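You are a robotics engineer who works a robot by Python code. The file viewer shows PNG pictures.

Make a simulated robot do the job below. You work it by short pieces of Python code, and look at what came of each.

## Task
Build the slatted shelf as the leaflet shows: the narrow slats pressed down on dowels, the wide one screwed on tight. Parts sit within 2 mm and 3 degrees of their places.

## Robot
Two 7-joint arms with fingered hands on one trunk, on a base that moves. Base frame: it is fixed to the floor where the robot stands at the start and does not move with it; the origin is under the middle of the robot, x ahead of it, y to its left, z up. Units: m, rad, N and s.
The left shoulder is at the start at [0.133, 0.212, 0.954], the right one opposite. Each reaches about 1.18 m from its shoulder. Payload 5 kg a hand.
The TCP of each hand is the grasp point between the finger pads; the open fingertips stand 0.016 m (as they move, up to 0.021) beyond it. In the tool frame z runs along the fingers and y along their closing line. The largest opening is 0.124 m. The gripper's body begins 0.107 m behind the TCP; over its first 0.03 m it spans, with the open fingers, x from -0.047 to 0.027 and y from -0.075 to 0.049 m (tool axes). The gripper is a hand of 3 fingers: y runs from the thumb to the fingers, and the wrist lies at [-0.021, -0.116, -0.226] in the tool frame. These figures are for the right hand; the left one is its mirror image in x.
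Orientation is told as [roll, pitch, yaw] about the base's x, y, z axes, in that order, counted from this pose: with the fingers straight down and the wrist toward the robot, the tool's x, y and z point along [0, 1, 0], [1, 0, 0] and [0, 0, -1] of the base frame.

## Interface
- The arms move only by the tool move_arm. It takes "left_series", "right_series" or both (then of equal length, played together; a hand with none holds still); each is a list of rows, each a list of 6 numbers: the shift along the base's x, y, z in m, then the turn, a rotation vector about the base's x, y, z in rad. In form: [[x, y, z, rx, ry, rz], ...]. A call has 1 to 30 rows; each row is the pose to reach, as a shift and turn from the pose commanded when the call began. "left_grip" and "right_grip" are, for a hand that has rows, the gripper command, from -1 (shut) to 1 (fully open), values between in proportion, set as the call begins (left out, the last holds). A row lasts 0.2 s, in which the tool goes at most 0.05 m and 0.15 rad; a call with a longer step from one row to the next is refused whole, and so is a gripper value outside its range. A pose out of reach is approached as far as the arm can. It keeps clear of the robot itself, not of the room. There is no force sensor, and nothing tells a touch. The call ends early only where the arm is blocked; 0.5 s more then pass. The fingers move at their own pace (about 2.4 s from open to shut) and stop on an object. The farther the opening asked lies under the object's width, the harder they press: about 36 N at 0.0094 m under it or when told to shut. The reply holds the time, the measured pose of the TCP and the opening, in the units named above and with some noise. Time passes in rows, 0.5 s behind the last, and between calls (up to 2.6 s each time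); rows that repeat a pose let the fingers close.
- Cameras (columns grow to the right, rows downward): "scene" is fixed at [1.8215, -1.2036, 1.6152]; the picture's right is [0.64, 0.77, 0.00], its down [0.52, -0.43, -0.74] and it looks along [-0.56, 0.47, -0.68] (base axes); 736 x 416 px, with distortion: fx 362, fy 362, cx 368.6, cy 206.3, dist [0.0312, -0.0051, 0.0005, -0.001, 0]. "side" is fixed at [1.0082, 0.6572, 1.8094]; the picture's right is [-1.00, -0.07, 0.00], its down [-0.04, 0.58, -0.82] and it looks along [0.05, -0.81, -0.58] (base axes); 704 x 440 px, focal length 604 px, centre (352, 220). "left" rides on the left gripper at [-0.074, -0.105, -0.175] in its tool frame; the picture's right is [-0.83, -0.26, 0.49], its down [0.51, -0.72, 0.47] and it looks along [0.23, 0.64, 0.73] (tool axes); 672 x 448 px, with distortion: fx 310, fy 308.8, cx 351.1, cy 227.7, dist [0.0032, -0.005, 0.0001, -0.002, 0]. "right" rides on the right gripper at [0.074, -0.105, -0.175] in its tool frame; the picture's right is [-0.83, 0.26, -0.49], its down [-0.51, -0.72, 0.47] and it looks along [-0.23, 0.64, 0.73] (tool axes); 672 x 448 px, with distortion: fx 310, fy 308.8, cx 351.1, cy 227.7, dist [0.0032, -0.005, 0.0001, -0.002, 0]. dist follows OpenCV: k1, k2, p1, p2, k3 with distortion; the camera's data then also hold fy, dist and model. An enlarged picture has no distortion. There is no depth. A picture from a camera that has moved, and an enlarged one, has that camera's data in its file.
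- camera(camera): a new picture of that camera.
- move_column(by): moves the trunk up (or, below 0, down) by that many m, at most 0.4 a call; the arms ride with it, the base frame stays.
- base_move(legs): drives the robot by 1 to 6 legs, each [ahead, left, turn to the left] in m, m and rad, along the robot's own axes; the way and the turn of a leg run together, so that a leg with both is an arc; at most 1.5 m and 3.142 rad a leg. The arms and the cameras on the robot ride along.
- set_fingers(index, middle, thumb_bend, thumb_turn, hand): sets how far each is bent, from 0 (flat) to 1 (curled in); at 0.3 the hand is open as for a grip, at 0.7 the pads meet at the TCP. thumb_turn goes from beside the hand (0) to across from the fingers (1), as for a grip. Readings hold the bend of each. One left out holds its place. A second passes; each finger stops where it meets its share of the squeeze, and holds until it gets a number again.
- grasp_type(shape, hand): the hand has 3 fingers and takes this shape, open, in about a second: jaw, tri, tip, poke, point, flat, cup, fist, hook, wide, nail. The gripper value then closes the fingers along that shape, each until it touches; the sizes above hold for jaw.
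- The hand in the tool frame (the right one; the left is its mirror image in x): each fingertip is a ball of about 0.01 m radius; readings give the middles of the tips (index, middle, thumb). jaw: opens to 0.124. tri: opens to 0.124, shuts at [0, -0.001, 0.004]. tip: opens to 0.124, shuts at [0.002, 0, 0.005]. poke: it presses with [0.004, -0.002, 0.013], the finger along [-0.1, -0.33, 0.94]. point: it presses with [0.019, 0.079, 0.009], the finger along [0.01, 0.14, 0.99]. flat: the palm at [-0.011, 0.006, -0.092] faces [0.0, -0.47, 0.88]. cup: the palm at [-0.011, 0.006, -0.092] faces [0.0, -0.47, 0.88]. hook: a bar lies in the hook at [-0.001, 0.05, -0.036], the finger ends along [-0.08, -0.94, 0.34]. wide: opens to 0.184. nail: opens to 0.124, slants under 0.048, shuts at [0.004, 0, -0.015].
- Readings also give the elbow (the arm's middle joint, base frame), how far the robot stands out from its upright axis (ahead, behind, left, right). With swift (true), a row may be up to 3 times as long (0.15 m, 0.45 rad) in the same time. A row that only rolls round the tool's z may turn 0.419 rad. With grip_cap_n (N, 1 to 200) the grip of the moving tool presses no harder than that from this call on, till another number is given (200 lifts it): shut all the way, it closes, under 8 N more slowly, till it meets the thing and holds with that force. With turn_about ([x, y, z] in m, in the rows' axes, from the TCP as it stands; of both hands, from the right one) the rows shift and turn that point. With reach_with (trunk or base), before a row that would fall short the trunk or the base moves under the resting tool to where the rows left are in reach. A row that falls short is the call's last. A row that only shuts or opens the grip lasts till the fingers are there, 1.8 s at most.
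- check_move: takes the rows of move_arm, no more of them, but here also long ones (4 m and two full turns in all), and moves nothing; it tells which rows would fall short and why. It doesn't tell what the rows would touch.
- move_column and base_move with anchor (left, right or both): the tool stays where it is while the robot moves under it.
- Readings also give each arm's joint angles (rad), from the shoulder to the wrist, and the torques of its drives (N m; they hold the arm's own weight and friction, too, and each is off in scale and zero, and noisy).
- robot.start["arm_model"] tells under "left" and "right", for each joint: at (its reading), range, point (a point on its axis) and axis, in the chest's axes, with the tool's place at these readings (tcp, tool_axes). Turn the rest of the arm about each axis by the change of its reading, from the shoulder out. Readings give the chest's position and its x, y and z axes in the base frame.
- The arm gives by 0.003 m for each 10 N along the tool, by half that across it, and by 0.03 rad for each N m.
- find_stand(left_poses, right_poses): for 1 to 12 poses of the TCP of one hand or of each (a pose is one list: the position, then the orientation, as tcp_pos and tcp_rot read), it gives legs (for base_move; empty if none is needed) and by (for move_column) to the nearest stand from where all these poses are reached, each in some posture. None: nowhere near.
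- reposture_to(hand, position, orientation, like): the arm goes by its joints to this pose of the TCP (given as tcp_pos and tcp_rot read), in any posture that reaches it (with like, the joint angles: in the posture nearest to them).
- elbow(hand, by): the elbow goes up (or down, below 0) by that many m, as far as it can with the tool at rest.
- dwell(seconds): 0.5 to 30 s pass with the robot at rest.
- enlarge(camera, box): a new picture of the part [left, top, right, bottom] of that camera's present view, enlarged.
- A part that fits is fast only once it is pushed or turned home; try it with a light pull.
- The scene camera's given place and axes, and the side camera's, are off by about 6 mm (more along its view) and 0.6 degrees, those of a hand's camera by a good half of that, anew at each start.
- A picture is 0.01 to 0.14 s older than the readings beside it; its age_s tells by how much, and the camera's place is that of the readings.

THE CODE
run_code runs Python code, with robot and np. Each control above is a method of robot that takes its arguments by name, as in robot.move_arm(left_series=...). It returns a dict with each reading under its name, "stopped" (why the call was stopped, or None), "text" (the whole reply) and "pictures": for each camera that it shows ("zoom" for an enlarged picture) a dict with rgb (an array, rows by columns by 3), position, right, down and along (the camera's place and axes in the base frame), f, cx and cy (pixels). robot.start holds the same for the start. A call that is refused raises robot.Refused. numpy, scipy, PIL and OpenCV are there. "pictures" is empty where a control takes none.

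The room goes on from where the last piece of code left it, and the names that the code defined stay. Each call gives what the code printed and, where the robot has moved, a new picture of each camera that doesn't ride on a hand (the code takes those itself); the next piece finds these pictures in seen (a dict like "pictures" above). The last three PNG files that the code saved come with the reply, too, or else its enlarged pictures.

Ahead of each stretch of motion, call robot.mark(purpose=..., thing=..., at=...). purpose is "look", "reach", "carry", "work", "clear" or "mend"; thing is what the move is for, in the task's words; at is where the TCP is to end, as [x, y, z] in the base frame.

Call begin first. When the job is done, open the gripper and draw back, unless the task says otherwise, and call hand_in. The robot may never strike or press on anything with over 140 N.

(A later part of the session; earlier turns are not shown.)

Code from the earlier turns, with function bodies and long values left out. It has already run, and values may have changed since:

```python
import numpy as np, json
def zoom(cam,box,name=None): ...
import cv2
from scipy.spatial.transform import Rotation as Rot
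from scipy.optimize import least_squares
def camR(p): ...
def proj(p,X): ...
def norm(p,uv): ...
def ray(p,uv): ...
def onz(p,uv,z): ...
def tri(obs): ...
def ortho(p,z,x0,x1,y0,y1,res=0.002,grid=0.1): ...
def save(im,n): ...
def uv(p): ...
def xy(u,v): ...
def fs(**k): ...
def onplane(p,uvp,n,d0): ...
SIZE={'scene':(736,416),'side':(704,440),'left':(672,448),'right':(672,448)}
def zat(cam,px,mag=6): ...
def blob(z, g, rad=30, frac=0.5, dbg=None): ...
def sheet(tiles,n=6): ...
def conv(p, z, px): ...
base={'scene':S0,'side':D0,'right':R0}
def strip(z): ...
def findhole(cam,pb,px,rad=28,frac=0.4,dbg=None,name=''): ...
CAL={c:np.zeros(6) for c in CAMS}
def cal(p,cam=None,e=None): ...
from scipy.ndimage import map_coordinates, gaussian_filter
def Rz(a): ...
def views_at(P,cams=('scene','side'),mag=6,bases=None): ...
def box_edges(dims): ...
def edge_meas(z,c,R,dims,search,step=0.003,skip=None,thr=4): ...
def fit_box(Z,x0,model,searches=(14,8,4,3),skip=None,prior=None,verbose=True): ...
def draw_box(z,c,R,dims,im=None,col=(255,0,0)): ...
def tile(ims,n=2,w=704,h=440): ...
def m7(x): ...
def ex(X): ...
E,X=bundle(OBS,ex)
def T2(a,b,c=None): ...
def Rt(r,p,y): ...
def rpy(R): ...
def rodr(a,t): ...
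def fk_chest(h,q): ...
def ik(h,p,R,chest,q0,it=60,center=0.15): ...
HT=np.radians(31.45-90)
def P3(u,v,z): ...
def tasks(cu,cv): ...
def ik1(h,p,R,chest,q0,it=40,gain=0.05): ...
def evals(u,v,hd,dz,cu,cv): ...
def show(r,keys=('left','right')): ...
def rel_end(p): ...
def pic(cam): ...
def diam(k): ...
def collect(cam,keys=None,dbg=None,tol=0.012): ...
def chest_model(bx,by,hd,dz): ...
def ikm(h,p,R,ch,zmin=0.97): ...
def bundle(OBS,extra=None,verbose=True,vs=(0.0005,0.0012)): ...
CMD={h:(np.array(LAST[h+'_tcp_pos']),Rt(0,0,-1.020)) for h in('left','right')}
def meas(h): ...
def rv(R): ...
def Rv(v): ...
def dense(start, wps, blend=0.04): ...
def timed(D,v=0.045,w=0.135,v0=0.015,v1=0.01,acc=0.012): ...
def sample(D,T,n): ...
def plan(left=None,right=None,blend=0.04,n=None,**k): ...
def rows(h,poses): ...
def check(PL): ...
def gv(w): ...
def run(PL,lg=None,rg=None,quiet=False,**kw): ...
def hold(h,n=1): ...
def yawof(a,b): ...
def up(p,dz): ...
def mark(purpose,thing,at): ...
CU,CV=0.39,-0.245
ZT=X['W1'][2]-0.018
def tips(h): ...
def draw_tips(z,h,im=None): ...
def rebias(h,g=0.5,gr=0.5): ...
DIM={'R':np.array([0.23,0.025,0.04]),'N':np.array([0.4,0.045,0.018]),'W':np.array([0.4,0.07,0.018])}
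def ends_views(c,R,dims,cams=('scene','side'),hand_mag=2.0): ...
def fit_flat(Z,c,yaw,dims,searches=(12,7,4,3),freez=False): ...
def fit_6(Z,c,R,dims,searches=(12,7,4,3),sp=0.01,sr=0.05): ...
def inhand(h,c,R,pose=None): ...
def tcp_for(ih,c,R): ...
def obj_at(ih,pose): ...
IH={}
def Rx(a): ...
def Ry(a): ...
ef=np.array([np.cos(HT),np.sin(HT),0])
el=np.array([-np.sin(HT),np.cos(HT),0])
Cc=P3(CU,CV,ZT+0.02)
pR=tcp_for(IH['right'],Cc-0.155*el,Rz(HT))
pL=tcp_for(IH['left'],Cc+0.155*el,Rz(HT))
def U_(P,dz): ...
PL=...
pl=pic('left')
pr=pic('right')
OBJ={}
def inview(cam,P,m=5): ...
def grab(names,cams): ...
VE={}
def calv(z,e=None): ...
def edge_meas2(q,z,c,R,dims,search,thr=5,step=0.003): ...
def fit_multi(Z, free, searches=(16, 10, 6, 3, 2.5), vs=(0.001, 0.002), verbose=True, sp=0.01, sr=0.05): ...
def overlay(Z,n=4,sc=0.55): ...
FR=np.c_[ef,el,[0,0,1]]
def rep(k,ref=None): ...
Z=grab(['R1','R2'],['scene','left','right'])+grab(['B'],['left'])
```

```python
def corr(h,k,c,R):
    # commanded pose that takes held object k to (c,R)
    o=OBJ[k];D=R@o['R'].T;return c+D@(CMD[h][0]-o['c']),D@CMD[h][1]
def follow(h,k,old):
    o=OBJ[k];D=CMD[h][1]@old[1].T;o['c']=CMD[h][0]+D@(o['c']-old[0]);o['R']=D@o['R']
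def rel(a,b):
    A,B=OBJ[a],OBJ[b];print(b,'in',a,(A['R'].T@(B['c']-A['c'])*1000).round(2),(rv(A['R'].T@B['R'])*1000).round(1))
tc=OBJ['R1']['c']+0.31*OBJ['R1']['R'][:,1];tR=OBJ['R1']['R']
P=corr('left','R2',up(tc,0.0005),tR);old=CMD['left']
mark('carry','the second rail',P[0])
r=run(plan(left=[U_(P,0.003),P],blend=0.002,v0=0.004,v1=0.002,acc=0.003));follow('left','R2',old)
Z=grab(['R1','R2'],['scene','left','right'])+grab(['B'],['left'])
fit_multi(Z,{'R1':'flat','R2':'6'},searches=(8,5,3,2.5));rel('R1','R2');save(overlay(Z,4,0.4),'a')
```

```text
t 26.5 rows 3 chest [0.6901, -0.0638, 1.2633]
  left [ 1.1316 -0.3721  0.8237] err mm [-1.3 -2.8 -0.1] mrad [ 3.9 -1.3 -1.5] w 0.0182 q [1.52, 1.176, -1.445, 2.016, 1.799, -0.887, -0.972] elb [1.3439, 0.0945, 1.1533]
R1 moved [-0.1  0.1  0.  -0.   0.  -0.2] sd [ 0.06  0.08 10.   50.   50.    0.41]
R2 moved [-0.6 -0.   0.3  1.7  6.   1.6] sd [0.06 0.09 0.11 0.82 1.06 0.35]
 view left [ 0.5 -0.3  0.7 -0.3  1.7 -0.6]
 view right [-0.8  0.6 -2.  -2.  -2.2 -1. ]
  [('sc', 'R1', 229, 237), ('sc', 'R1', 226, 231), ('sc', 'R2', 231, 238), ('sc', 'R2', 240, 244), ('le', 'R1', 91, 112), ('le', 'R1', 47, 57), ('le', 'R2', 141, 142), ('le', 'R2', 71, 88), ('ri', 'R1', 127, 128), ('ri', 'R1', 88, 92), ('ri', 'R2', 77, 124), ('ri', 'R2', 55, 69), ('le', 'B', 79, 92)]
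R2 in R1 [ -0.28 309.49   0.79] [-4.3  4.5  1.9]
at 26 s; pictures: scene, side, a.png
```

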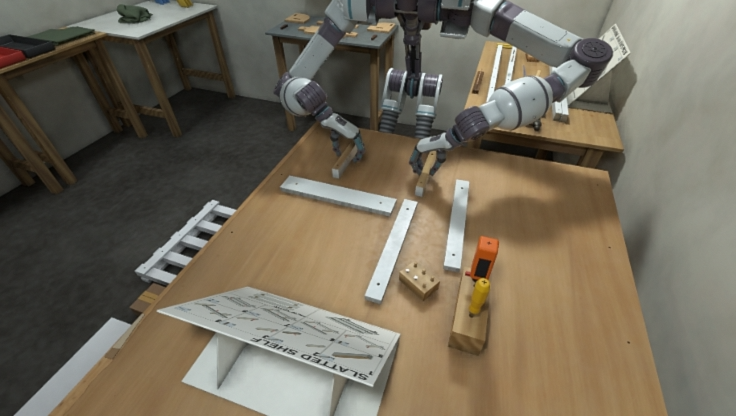

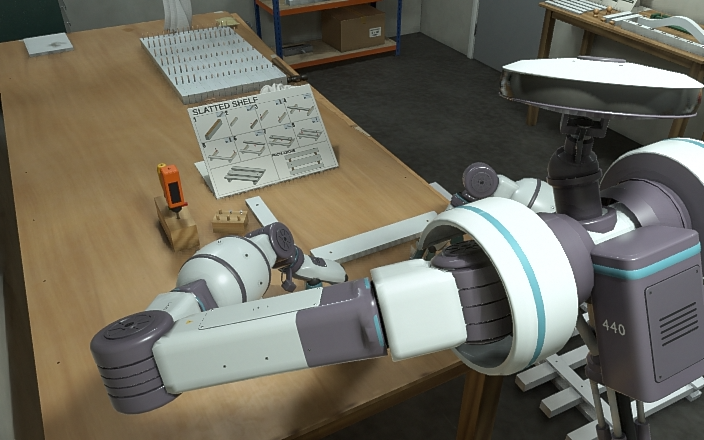

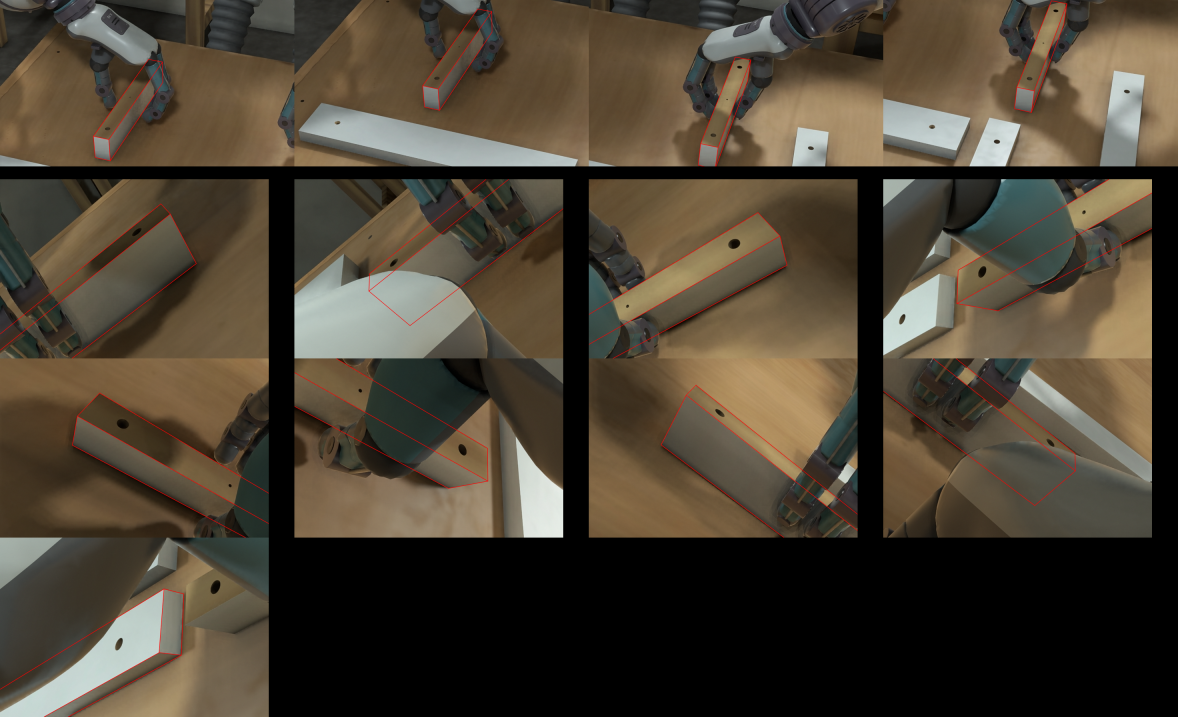

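```python
P=(CMD['left'][0]+0.0003*el+0.0003*ef+[0,0,-0.0009],CMD['left'][1])
r=run({'left':[P]})
mark('clear','the second rail',P[0])
r=run(hold('left'),lg=gv(0.05))
OBJ['R2']['c'][2]=ZT+0.02
Z=grab(['R1','R2'],['scene','left','right'])+grab(['B'],['left'])
fit_multi(Z,{'R1':'flat','R2':'flat'},searches=(8,5,3,2.5));rel('R1','R2');rep('R1');rep('R2')
Zb=views_at(np.array([1.45,-0.73,0.84]),('scene','side'));save(tile([z['rgb'] for z in Zb]),'a')
```

```text
t 27.0 rows 1 chest [0.69, -0.0638, 1.2633]
  left [ 1.1318 -0.3722  0.8227] err mm [-1.6 -2.8 -0.2] mrad [ 5.6 -0.2 -1.6] w 0.0181 q [1.52, 1.175, -1.445, 2.012, 1.803, -0.887, -0.974] elb [1.3424, 0.0919, 1.1551]
t 28.6 rows 1 chest [0.69, -0.0636, 1.2633]
  left [ 1.1319 -0.3722  0.8226] err mm [-1.5 -2.8 -0.3] mrad [ 3.9 -1.3 -1.5] w 0.0508 q [1.518, 1.175, -1.445, 2.012, 1.801, -0.887, -0.974] elb [1.3424, 0.0919, 1.1551]
R1 moved [ 0.   0.  -0.   0.   0.  -0.4] sd [ 0.06  0.09 10.   50.   50.    0.39]
R2 moved [ 1.3 -0.1 -0.   0.   0.  89.1] sd [ 0.07  0.08 10.   50.   50.    0.36]
 view left [ 0.1 -0.8 -0.3 -1.1  2.2  0.3]
 view right [-0.6  0.6 -1.9 -2.2 -1.6 -1.5]
  [('sc', 'R1', 225, 234), ('sc', 'R1', 223, 232), ('sc', 'R2', 149, 158), ('sc', 'R2', 167, 174), ('le', 'R1', 97, 113), ('le', 'R1', 49, 59), ('le', 'R2', 110, 115), ('le', 'R2', 82, 86), ('ri', 'R1', 127, 129), ('ri', 'R1', 91, 94), ('ri', 'R2', 114, 123), ('ri', 'R2', 70, 70), ('le', 'B', 78, 94)]
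R2 in R1 [  0.37 310.54   0.  ] [ 0.   0.  91.4]
R1 fwd,left,up mm [  -1.36 -157.13    0.  ] rot mrad [ 0.   0.  -7.6]
R2 fwd,left,up mm [  1.36 153.4    0.  ] rot mrad [ 0.   0.  83.9]
at 29 s; pictures: scene, side, a.png
```

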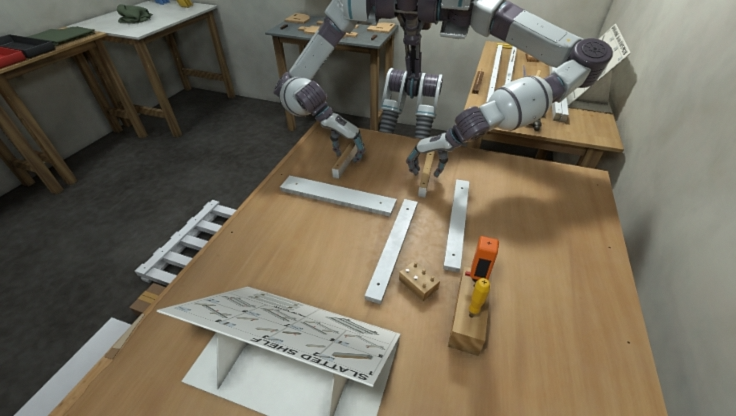

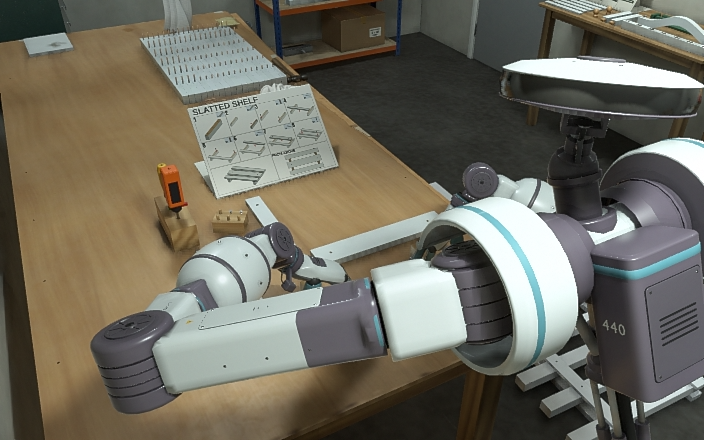

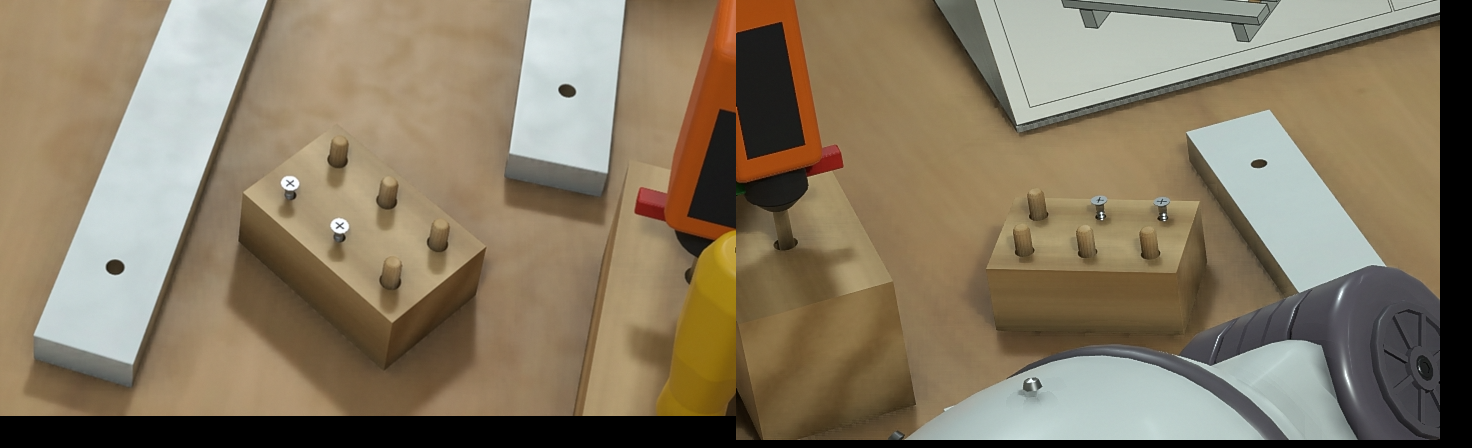

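```python
mark('mend','the second rail',CMD['left'][0])
r=run(hold('left'),lg=-1,grip_cap_n=6)
print(r['left_fingertips'],r['left_bend'])
OBJ['R2']['R']=Rz(HT+0.01)
Z=grab(['R1','R2'],['scene','left','right'])+grab(['B'],['left'])
fit_multi(Z,{'R1':'flat','R2':'6'},searches=(20,12,8,5,3,2.5));rel('R1','R2');save(overlay(Z,4,0.4),'a')
```

```text
t 30.5 rows 1 chest [0.69, -0.0637, 1.2633]
  left [ 1.132  -0.3722  0.8225] err mm [-1.4 -2.8 -0.4] mrad [ 3.9 -1.3 -1.5] w 0.0241 q [1.518, 1.175, -1.445, 2.012, 1.801, -0.887, -0.976] elb [1.3424, 0.0919, 1.1551]
[[-0.0078, 0.0198, 0.0048], [0.0154, 0.0187, 0.0037], [0.0, -0.0233, 0.0038]] [0.64, 0.65, 0.62, 1.0]
R1 moved [ 0.  -0.  -0.  -0.  -0.   0.2] sd [ 0.06  0.09 10.   50.   50.    0.41]
R2 moved [ 1.1  0.6  0.1  1.  -1.4 72.5] sd [0.07 0.09 0.11 1.19 1.31 0.42]
 view left [-0.1 -0.9 -0.5 -0.8  2.   0.5]
 view right [-0.7  0.7 -2.  -2.4 -1.9 -1.4]
  [('sc', 'R1', 224, 234), ('sc', 'R1', 225, 231), ('sc', 'R2', 139, 147), ('sc', 'R2', 153, 159), ('le', 'R1', 95, 115), ('le', 'R1', 42, 51), ('le', 'R2', 103, 104), ('le', 'R2', 84, 87), ('ri', 'R1', 128, 129), ('ri', 'R1', 91, 93), ('ri', 'R2', 115, 120), ('ri', 'R2', 65, 68), ('le', 'B', 78, 91)]
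R2 in R1 [  0.43 311.79   0.06] [ 1.7  0.1 89.9]
at 31 s; pictures: scene, side, a.png
```

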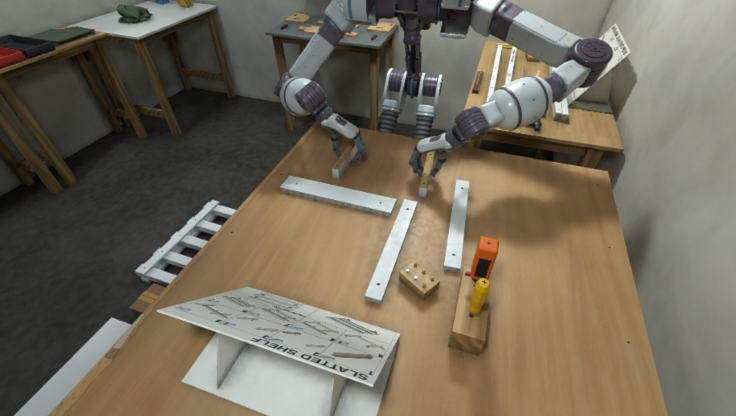

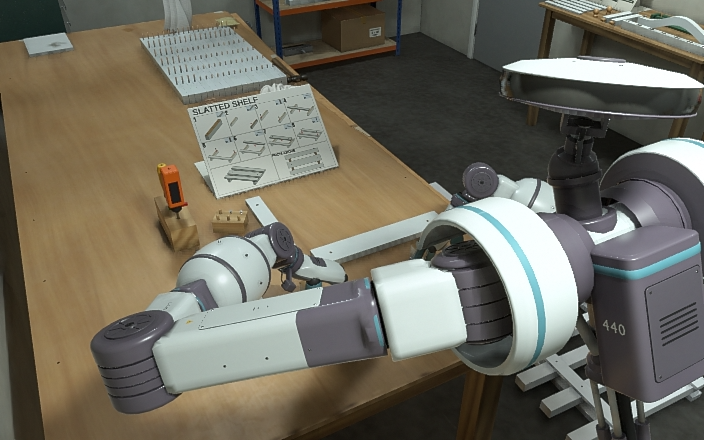

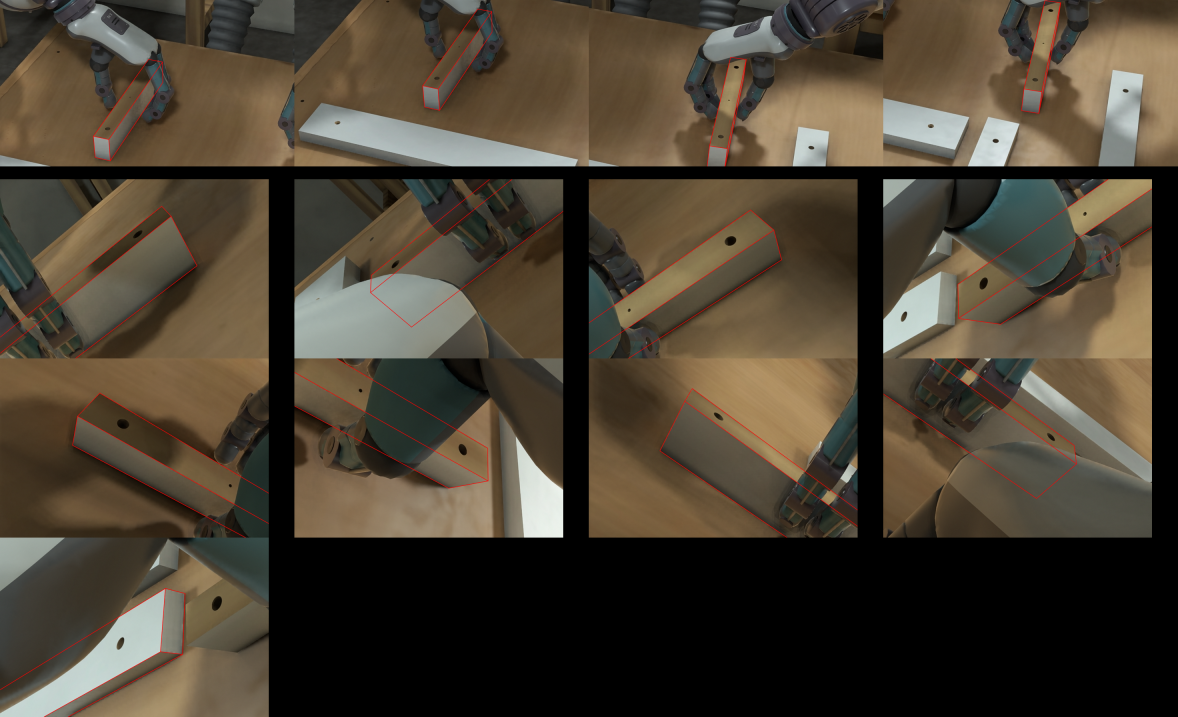

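```python
tc=OBJ['R1']['c']+0.31*OBJ['R1']['R'][:,1];tR=OBJ['R1']['R']
o=OBJ['R2'];d=o['R'][:,0];o['R']=Rz(np.arctan2(d[1],d[0]));o['c'][2]=ZT+0.02
P=corr('left','R2',tc,tR);old=CMD['left']
mark('mend','the second rail',P[0])
r=run(plan(left=[P],v0=0.008,v1=0.004,acc=0.005));follow('left','R2',old)
Z=grab(['R1','R2'],['scene','left','right'])+grab(['B'],['left'])
fit_multi(Z,{'R1':'flat','R2':'6'},searches=(16,10,5,3,2.5));rel('R1','R2');save(overlay(Z,4,0.4),'a')
```

```text
t 31.7 rows 4 chest [0.69, -0.0637, 1.2633]
  left [ 1.131  -0.3734  0.8223] err mm [-0.6 -3.4 -0.6] mrad [ 1.1  3.8 -1.7] w 0.0227 q [1.518, 1.155, -1.435, 1.99, 1.843, -0.941, -1.07] elb [1.3458, 0.0851, 1.1483]
R1 moved [-0.  -0.1  0.   0.  -0.   1.3] sd [ 0.07  0.09 10.   50.   50.    0.44]
R2 moved [-0.9 -0.4 -0.4 -1.8 -0.4  5.3] sd [0.07 0.1  0.11 0.87 1.11 0.38]
 view left [ 0.2 -0.9  0.3 -0.6  1.1  1.3]
 view right [-1.   0.3 -1.7 -0.5 -2.6  1. ]
  [('sc', 'R1', 227, 233), ('sc', 'R1', 225, 231), ('sc', 'R2', 225, 241), ('sc', 'R2', 233, 253), ('le', 'R1', 95, 108), ('le', 'R1', 22, 28), ('le', 'R2', 134, 137), ('le', 'R2', 59, 76), ('ri', 'R1', 128, 131), ('ri', 'R1', 75, 88), ('ri', 'R2', 85, 115), ('ri', 'R2', 52, 62), ('le', 'B', 92, 99)]
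R2 in R1 [  0.21 309.1   -0.39] [-0.5 -1.8  3.9]
at 32 s; pictures: scene, side, a.png
```

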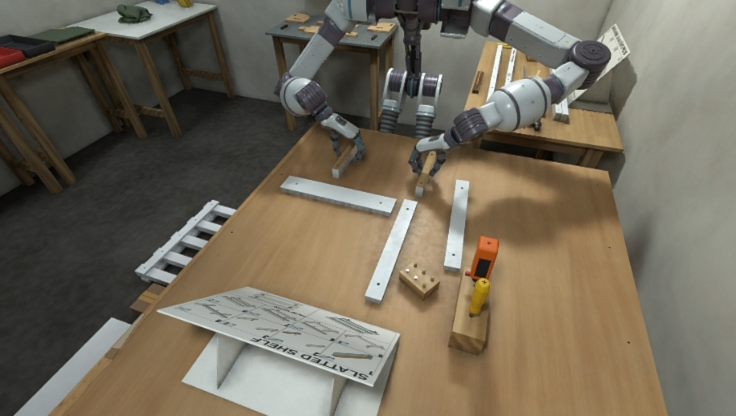

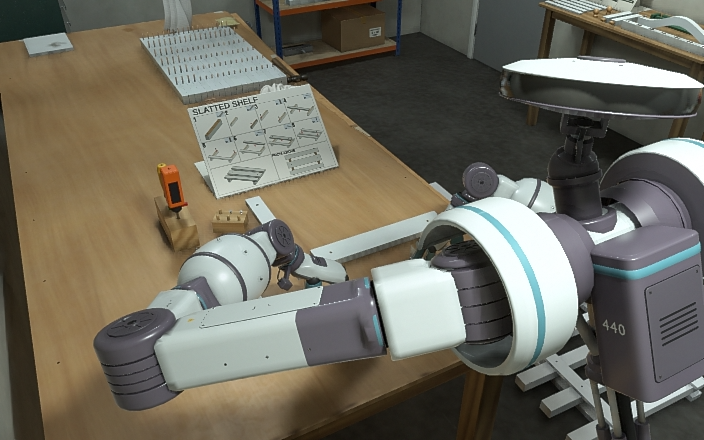

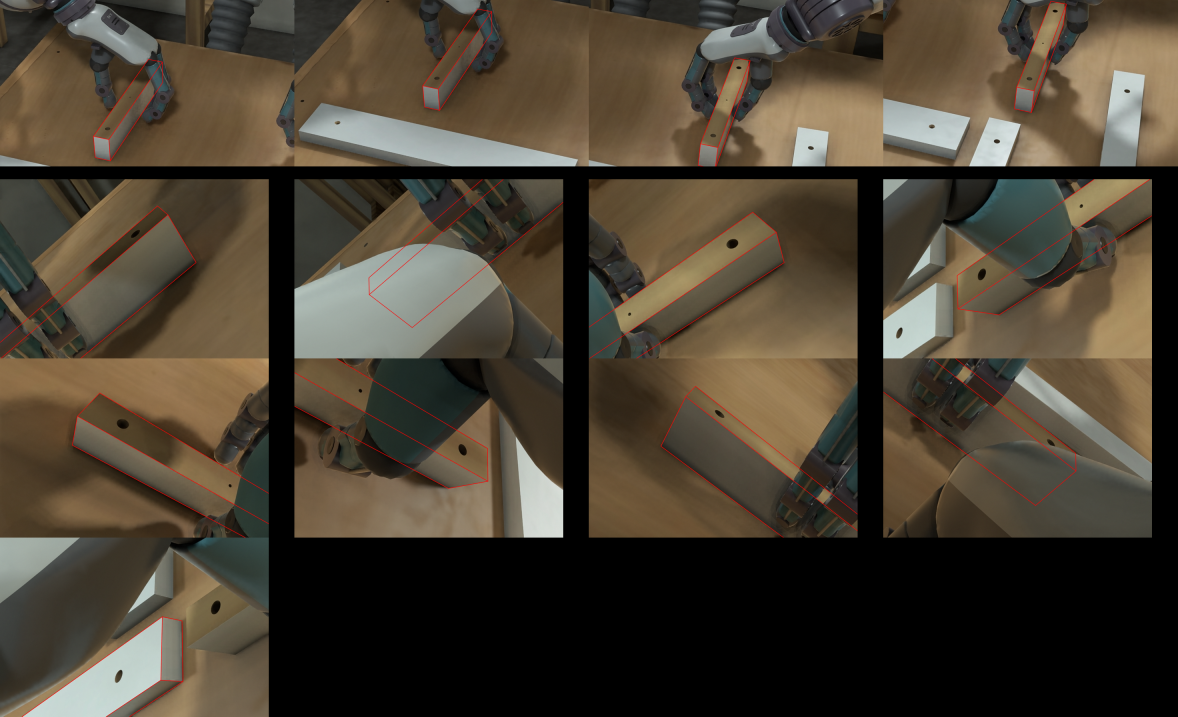

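```python
P=(CMD['left'][0]+0.0008*el,Rz(-0.003)@CMD['left'][1])
r=run({'left':[P]})
mark('clear','the second rail',P[0])
r=run(hold('left'),lg=gv(0.05))
OBJ['R2']['c'][2]=ZT+0.02
Z=grab(['R1','R2'],['scene','left','right'])+grab(['B'],['left'])
fit_multi(Z,{'R1':'flat','R2':'flat'},searches=(16,8,5,3,2.5));rel('R1','R2');rep('R1');rep('R2');save(overlay(Z,4,0.4),'a')
```

```text
t 32.2 rows 1 chest [0.6901, -0.0637, 1.2632]
  left [ 1.1322 -0.3723  0.8235] err mm [-0.1 -2.7  0.6] mrad [0.6 2.4 1.4] w 0.0227 q [1.518, 1.155, -1.433, 1.988, 1.847, -0.944, -1.073] elb [1.3444, 0.0845, 1.1485]
t 33.7 rows 1 chest [0.69, -0.0636, 1.2633]
  left [ 1.1321 -0.3719  0.8241] err mm [-0.2 -2.3  1.2] mrad [ 0.6  2.4 -0.6] w 0.0491 q [1.518, 1.155, -1.433, 1.988, 1.847, -0.944, -1.073] elb [1.3444, 0.0845, 1.1485]
R1 moved [-0.1  0.2  0.   0.  -0.  -1.4] sd [ 0.06  0.09 10.   50.   50.    0.41]
R2 moved [  2.2   0.3   0.   -0.    0.  -31.6] sd [ 0.06  0.09 10.   50.   50.    0.31]
 view left [-0.3  0.1  0.5 -0.7  0.9  1. ]
 view right [-0.7  0.5 -2.  -2.1 -1.4 -1.5]
  [('sc', 'R1', 229, 235), ('sc', 'R1', 224, 232), ('sc', 'R2', 243, 261), ('sc', 'R2', 255, 274), ('le', 'R1', 96, 115), ('le', 'R1', 25, 33), ('le', 'R2', 111, 114), ('le', 'R2', 68, 85), ('ri', 'R1', 127, 128), ('ri', 'R1', 91, 95), ('ri', 'R2', 94, 119), ('ri', 'R2', 60, 70), ('le', 'B', 100, 104)]
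R2 in R1 [  0.88 311.13   0.  ] [  0.    0.  -26.3]
R1 fwd,left,up mm [  -1.46 -157.15    0.  ] rot mrad [ 0.   0.  -7.5]
R2 fwd,left,up mm [  1.75 153.96   0.  ] rot mrad [  0.    0.  -33.8]
at 34 s; pictures: scene, side, a.png
```

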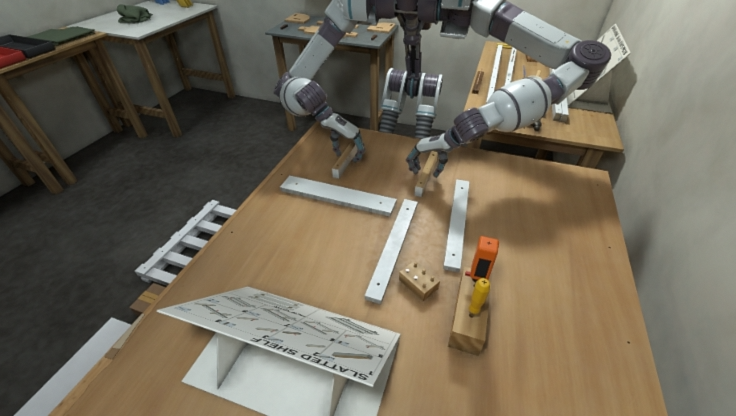

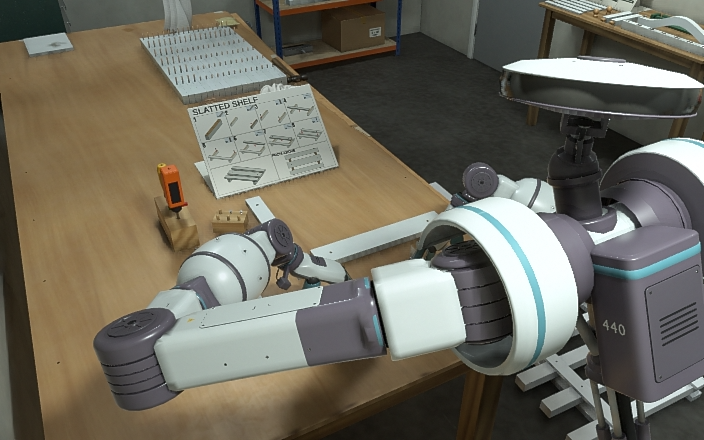

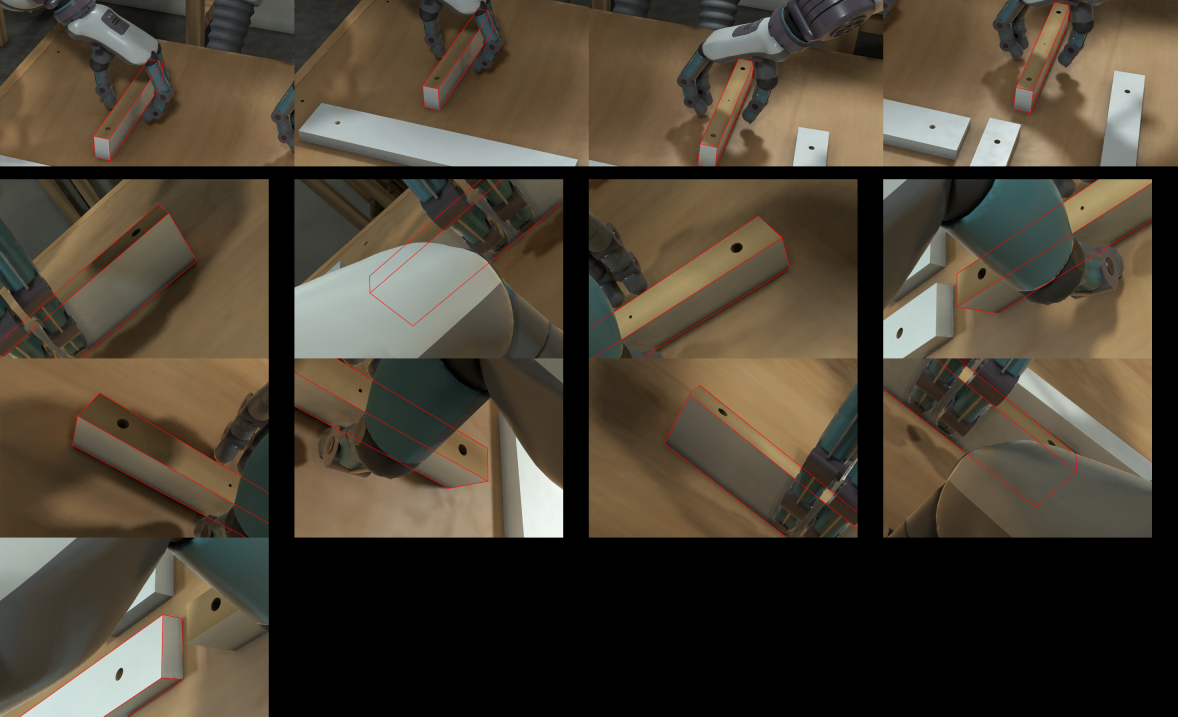

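```python
mark('mend','the second rail',CMD['left'][0])
r=run(hold('left'),lg=-1,grip_cap_n=12)
print(r['left_fingertips'],r['left_bend'])
def mR2(mode='flat',se=(20,12,8,5,3,2.5)):
    OBJ['R2']['c'][2]=ZT+0.02
    Z=grab(['R1','R2'],['scene','left','right'])+grab(['B'],['left'])
    fit_multi(Z,{'R1':'flat','R2':mode},searches=se);rel('R1','R2');return Z
Z=mR2()
tc=OBJ['R1']['c']+0.31*OBJ['R1']['R'][:,1];tR=OBJ['R1']['R']
P=corr('left','R2',tc,tR);old=CMD['left']
r=run(plan(left=[P],v0=0.008,v1=0.004,acc=0.005));follow('left','R2',old)
Z=mR2();save(overlay(Z,4,0.4),'a')
```

```text
t 35.4 rows 1 chest [0.6899, -0.0637, 1.2633]
  left [ 1.1321 -0.3719  0.8241] err mm [-0.2 -2.3  1.2] mrad [ 0.6  2.4 -0.6] w 0.0217 q [1.518, 1.155, -1.433, 1.988, 1.845, -0.944, -1.073] elb [1.3444, 0.0845, 1.1485]
[[-0.0081, 0.0183, 0.0052], [0.0147, 0.0174, 0.0049], [0.0005, -0.024, 0.0026]] [0.65, 0.65, 0.61, 1.0]
R1 moved [ 0.2 -0.2 -0.   0.  -0.  -0.5] sd [ 0.07  0.11 10.   50.   50.    0.45]
R2 moved [ 2.   0.8  0.  -0.   0.  -0. ] sd [ 0.06  0.09 10.   50.   50.    0.35]
 view left [-0.5  1.7 -0.2 -4.7 -1.2 -1.7]
 view right [-0.3  1.  -2.1 -3.6 -1.  -2.5]
  [('sc', 'R1', 224, 231), ('sc', 'R1', 222, 230), ('sc', 'R2', 215, 240), ('sc', 'R2', 224, 247), ('le', 'R1', 83, 88), ('le', 'R1', 25, 33), ('le', 'R2', 109, 121), ('le', 'R2', 89, 90), ('ri', 'R1', 129, 131), ('ri', 'R1', 91, 95), ('ri', 'R2', 100, 126), ('ri', 'R2', 57, 66), ('le', 'B', 86, 103)]
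R2 in R1 [  0.83 313.24   0.  ] [  0.    0.  -25.8]
t 36.2 rows 2 chest [0.6899, -0.0635, 1.2633]
  left [ 1.1295 -0.3724  0.8233] err mm [ 0.4 -1.8  0.4] mrad [ 2.8  4.7 -2.5] w 0.0206 q [1.517, 1.157, -1.435, 1.998, 1.829, -0.927, -1.04] elb [1.3438, 0.0849, 1.1469]
R1 moved [-0.1  0.1  0.   0.  -0.   0.2] sd [ 0.06  0.09 10.   50.   50.    0.4 ]
R2 moved [-0.8 -0.3 -0.   0.   0.  -9.8] sd [ 0.06  0.09 10.   50.   50.    0.31]
 view left [-1.  -0.8 -0.7 -0.1  0.7 -1.5]
 view right [-0.8  0.5 -2.  -2.  -2.2 -1.7]
  [('sc', 'R1', 227, 235), ('sc', 'R1', 224, 233), ('sc', 'R2', 216, 238), ('sc', 'R2', 220, 248), ('le', 'R1', 101, 112), ('le', 'R1', 28, 31), ('le', 'R2', 110, 130), ('le', 'R2', 84, 93), ('ri', 'R1', 127, 128), ('ri', 'R1', 87, 93), ('ri', 'R2', 110, 128), ('ri', 'R2', 49, 62), ('le', 'B', 98, 107)]
R2 in R1 [  0.06 309.2    0.  ] [  0.   0. -10.]
at 36 s; pictures: scene, side, a.png
```

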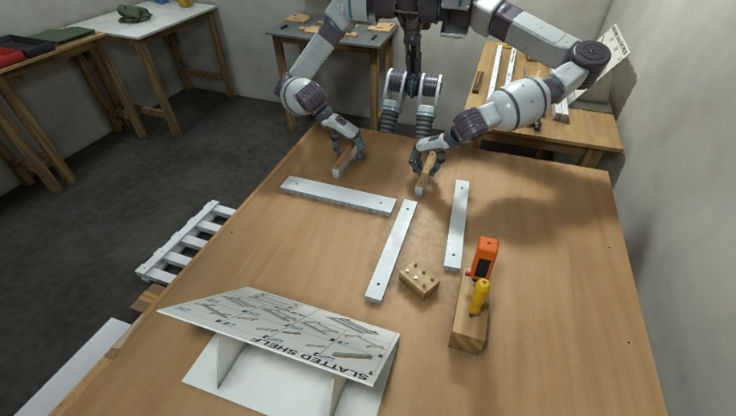

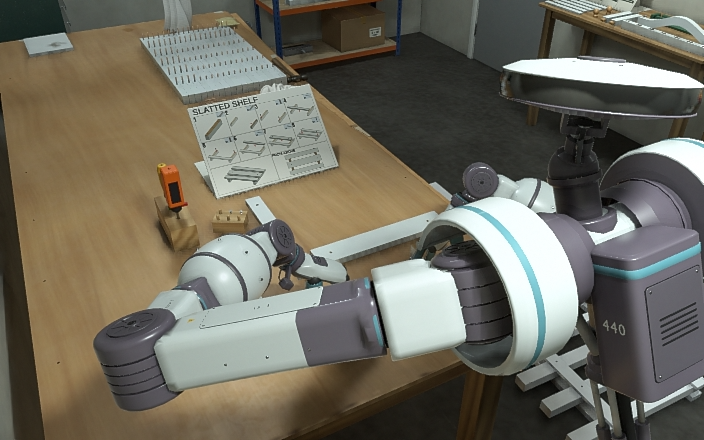

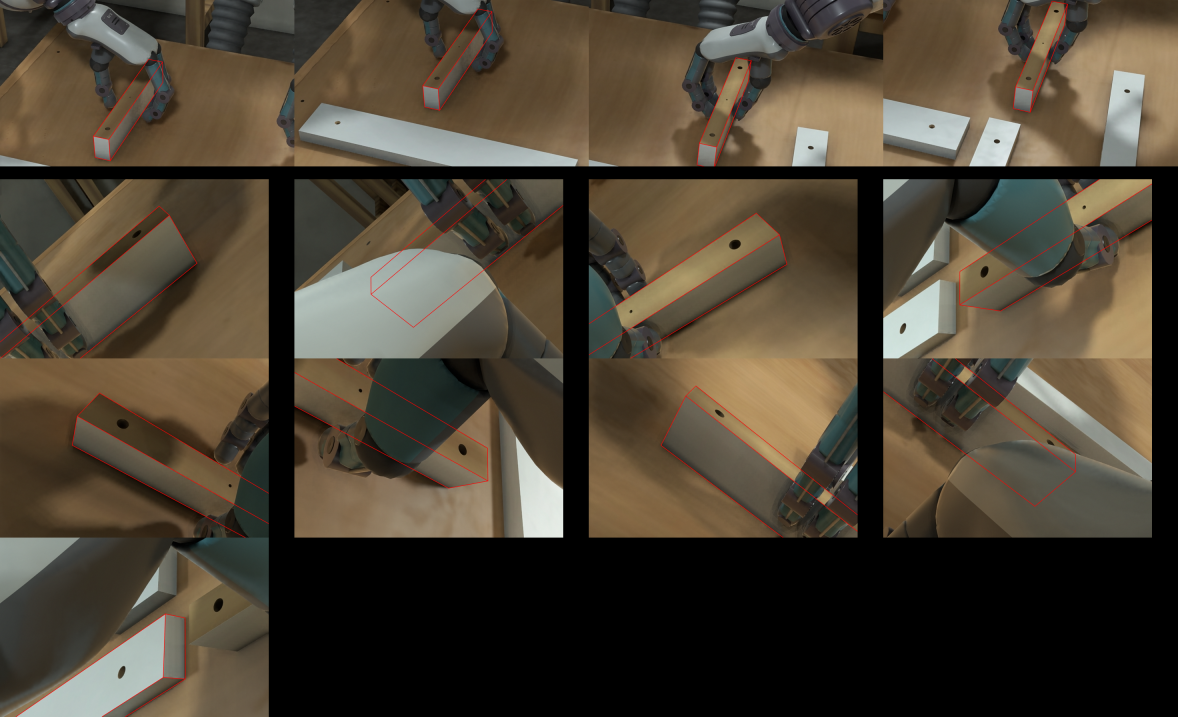

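```python
P=(CMD['left'][0]+0.0006*el,Rz(0.012)@CMD['left'][1])
r=run({'left':[P,P,U_(P,-0.0025)]})
Z=mR2(se=(8,5,3,2.5))
```

```text
t 36.9 rows 3 chest [0.6897, -0.0634, 1.2634]
  left [ 1.1294 -0.3724  0.8229] err mm [-0.2 -2.1  2.5] mrad [-0.3  2.  -1.4] w 0.021 q [1.515, 1.161, -1.435, 2.002, 1.82, -0.918, -1.026] elb [1.3471, 0.0867, 1.1496]
R1 moved [ 0.1 -0.2  0.   0.   0.   0.8] sd [ 0.06  0.08 10.   50.   50.    0.41]
R2 moved [-0.1 -0.2  0.  -0.   0.   0.7] sd [ 0.06  0.08 10.   50.   50.    0.32]
 view left [ 1.  -1.2 -0.3 -0.9  0.3  0.3]
 view right [-0.6  0.7 -1.9 -2.2 -1.8 -1.3]
  [('sc', 'R1', 226, 233), ('sc', 'R1', 225, 231), ('sc', 'R2', 219, 236), ('sc', 'R2', 228, 246), ('le', 'R1', 99, 114), ('le', 'R1', 28, 35), ('le', 'R2', 116, 131), ('le', 'R2', 76, 90), ('ri', 'R1', 128, 129), ('ri', 'R1', 91, 95), ('ri', 'R2', 110, 125), ('ri', 'R2', 44, 59), ('le', 'B', 87, 101)]
R2 in R1 [  0.21 309.06   0.  ] [  0.    0.  -10.1]
at 37 s; pictures: scene, side, 388_zoom.png, 389_zoom.png, 391_zoom.png
```

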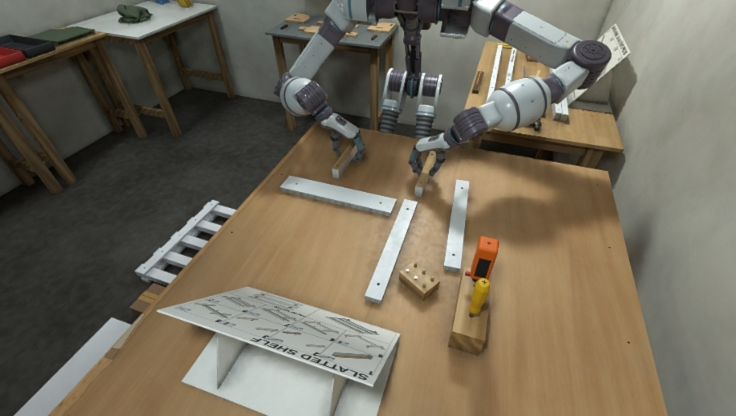

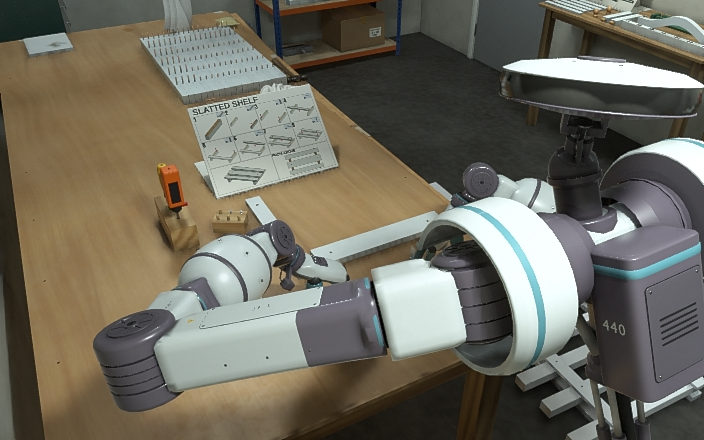

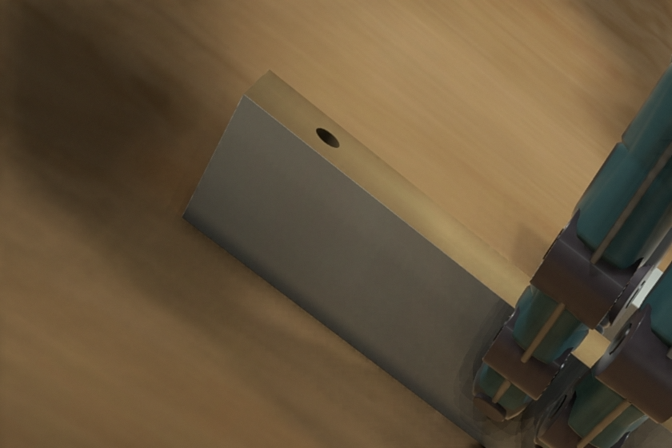

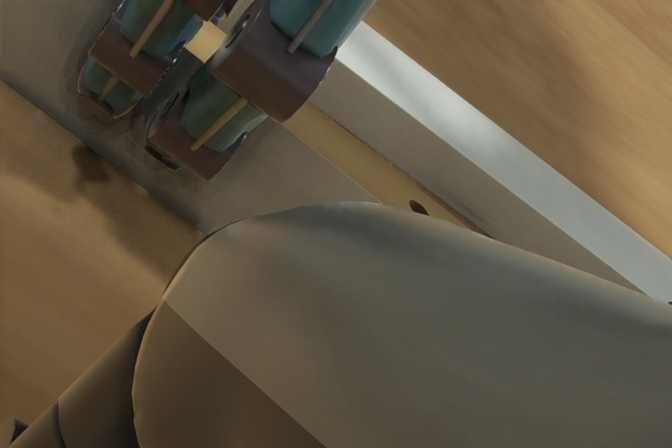

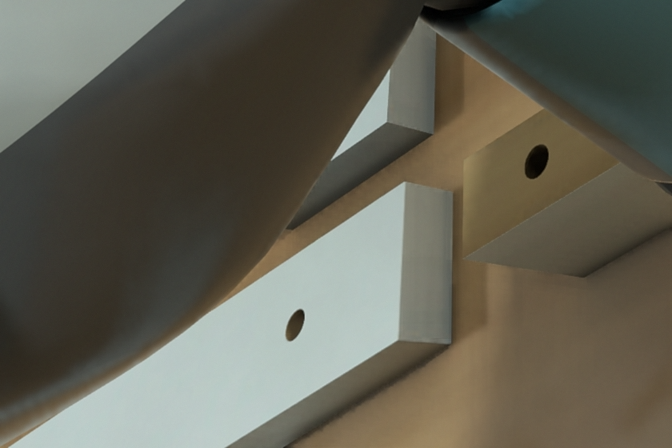

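```python
P=CMD['left']
r=run({'left':[U_(P,0.004),U_(P,0.004),U_(P,0.002),U_(P,0.0)]})
Z=mR2(se=(8,5,3,2.5));save(overlay(Z[:4],4,0.4),'a')
```

```text
t 38.0 rows 4 chest [0.6899, -0.0648, 1.2634]
  left [ 1.13   -0.3726  0.8245] err mm [ 0.4 -2.3  4.1] mrad [-0.3  2.  -1.4] w 0.021 q [1.534, 1.161, -1.457, 2.002, 1.827, -0.911, -1.03] elb [1.3431, 0.0855, 1.1519]
R1 moved [-0.1  0.2 -0.  -0.  -0.  -0.4] sd [ 0.06  0.09 10.   50.   50.    0.4 ]
R2 moved [-0.   0.5 -0.  -0.   0.   1.2] sd [ 0.06  0.09 10.   50.   50.    0.32]
 view left [ 1.1 -1.3 -0.5 -0.7  0.4 -0. ]
 view right [-0.9  0.5 -2.  -1.9 -2.2 -1.6]
  [('sc', 'R1', 230, 237), ('sc', 'R1', 227, 233), ('sc', 'R2', 219, 238), ('sc', 'R2', 217, 245), ('le', 'R1', 95, 112), ('le', 'R1', 29, 37), ('le', 'R2', 116, 135), ('le', 'R2', 76, 90), ('ri', 'R1', 124, 126), ('ri', 'R1', 86, 92), ('ri', 'R2', 101, 121), ('ri', 'R2', 47, 59), ('le', 'B', 89, 102)]
R2 in R1 [ -0.1  309.31   0.  ] [ 0.   0.  -8.4]
at 38 s; pictures: scene, side, a.png
```

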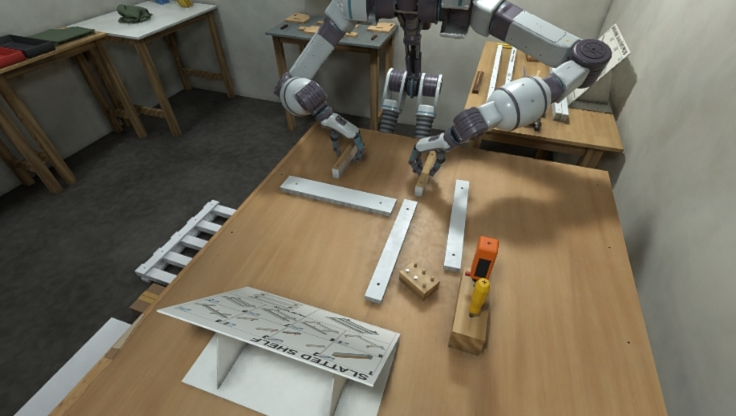

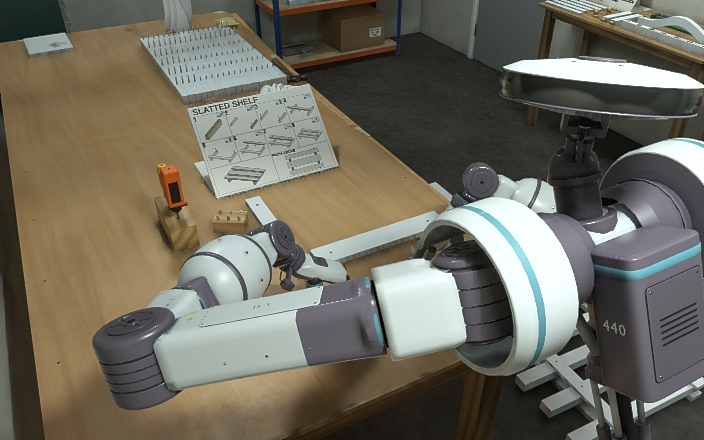

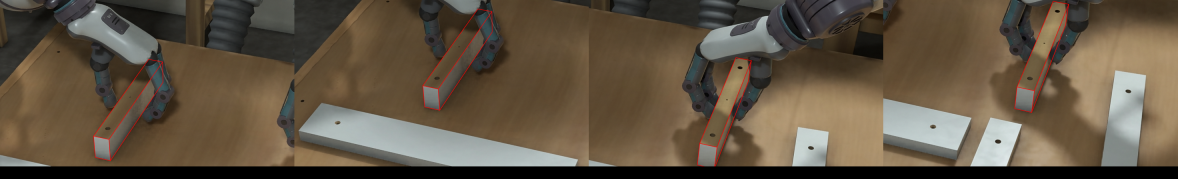

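```python
mark('clear','the second rail',CMD['left'][0])
r=run(hold('left'),lg=gv(0.045))
Z=mR2(se=(12,8,5,3,2.5));save(overlay(Z[:4],4,0.4),'a')
```

```text
t 39.4 rows 1 chest [0.6903, -0.0653, 1.2633]
  left [ 1.1286 -0.3724  0.8201] err mm [-1.  -2.1 -0.3] mrad [ 0.5  4.7 -1.5] w 0.0445 q [1.531, 1.161, -1.459, 1.998, 1.827, -0.908, -1.031] elb [1.3466, 0.0848, 1.1505]
R1 moved [ 0.1 -0.2  0.   0.  -0.   0.5] sd [ 0.06  0.09 10.   50.   50.    0.4 ]
R2 moved [ 0.  -0.  -0.  -0.   0.   0.5] sd [ 0.06  0.09 10.   50.   50.    0.33]
 view left [ 1.   0.7  0.3 -1.4  1.2  1.4]
 view right [-0.6  0.7 -2.  -2.2 -1.6 -1.1]
  [('sc', 'R1', 227, 234), ('sc', 'R1', 226, 232), ('sc', 'R2', 237, 250), ('sc', 'R2', 241, 261), ('le', 'R1', 102, 119), ('le', 'R1', 34, 42), ('le', 'R2', 114, 121), ('le', 'R2', 69, 87), ('ri', 'R1', 129, 130), ('ri', 'R1', 90, 96), ('ri', 'R2', 92, 114), ('ri', 'R2', 55, 60), ('le', 'B', 69, 88)]
R2 in R1 [ -0.13 309.3    0.  ] [ 0.   0.  -8.3]
at 39 s; pictures: scene, side, a.png
```

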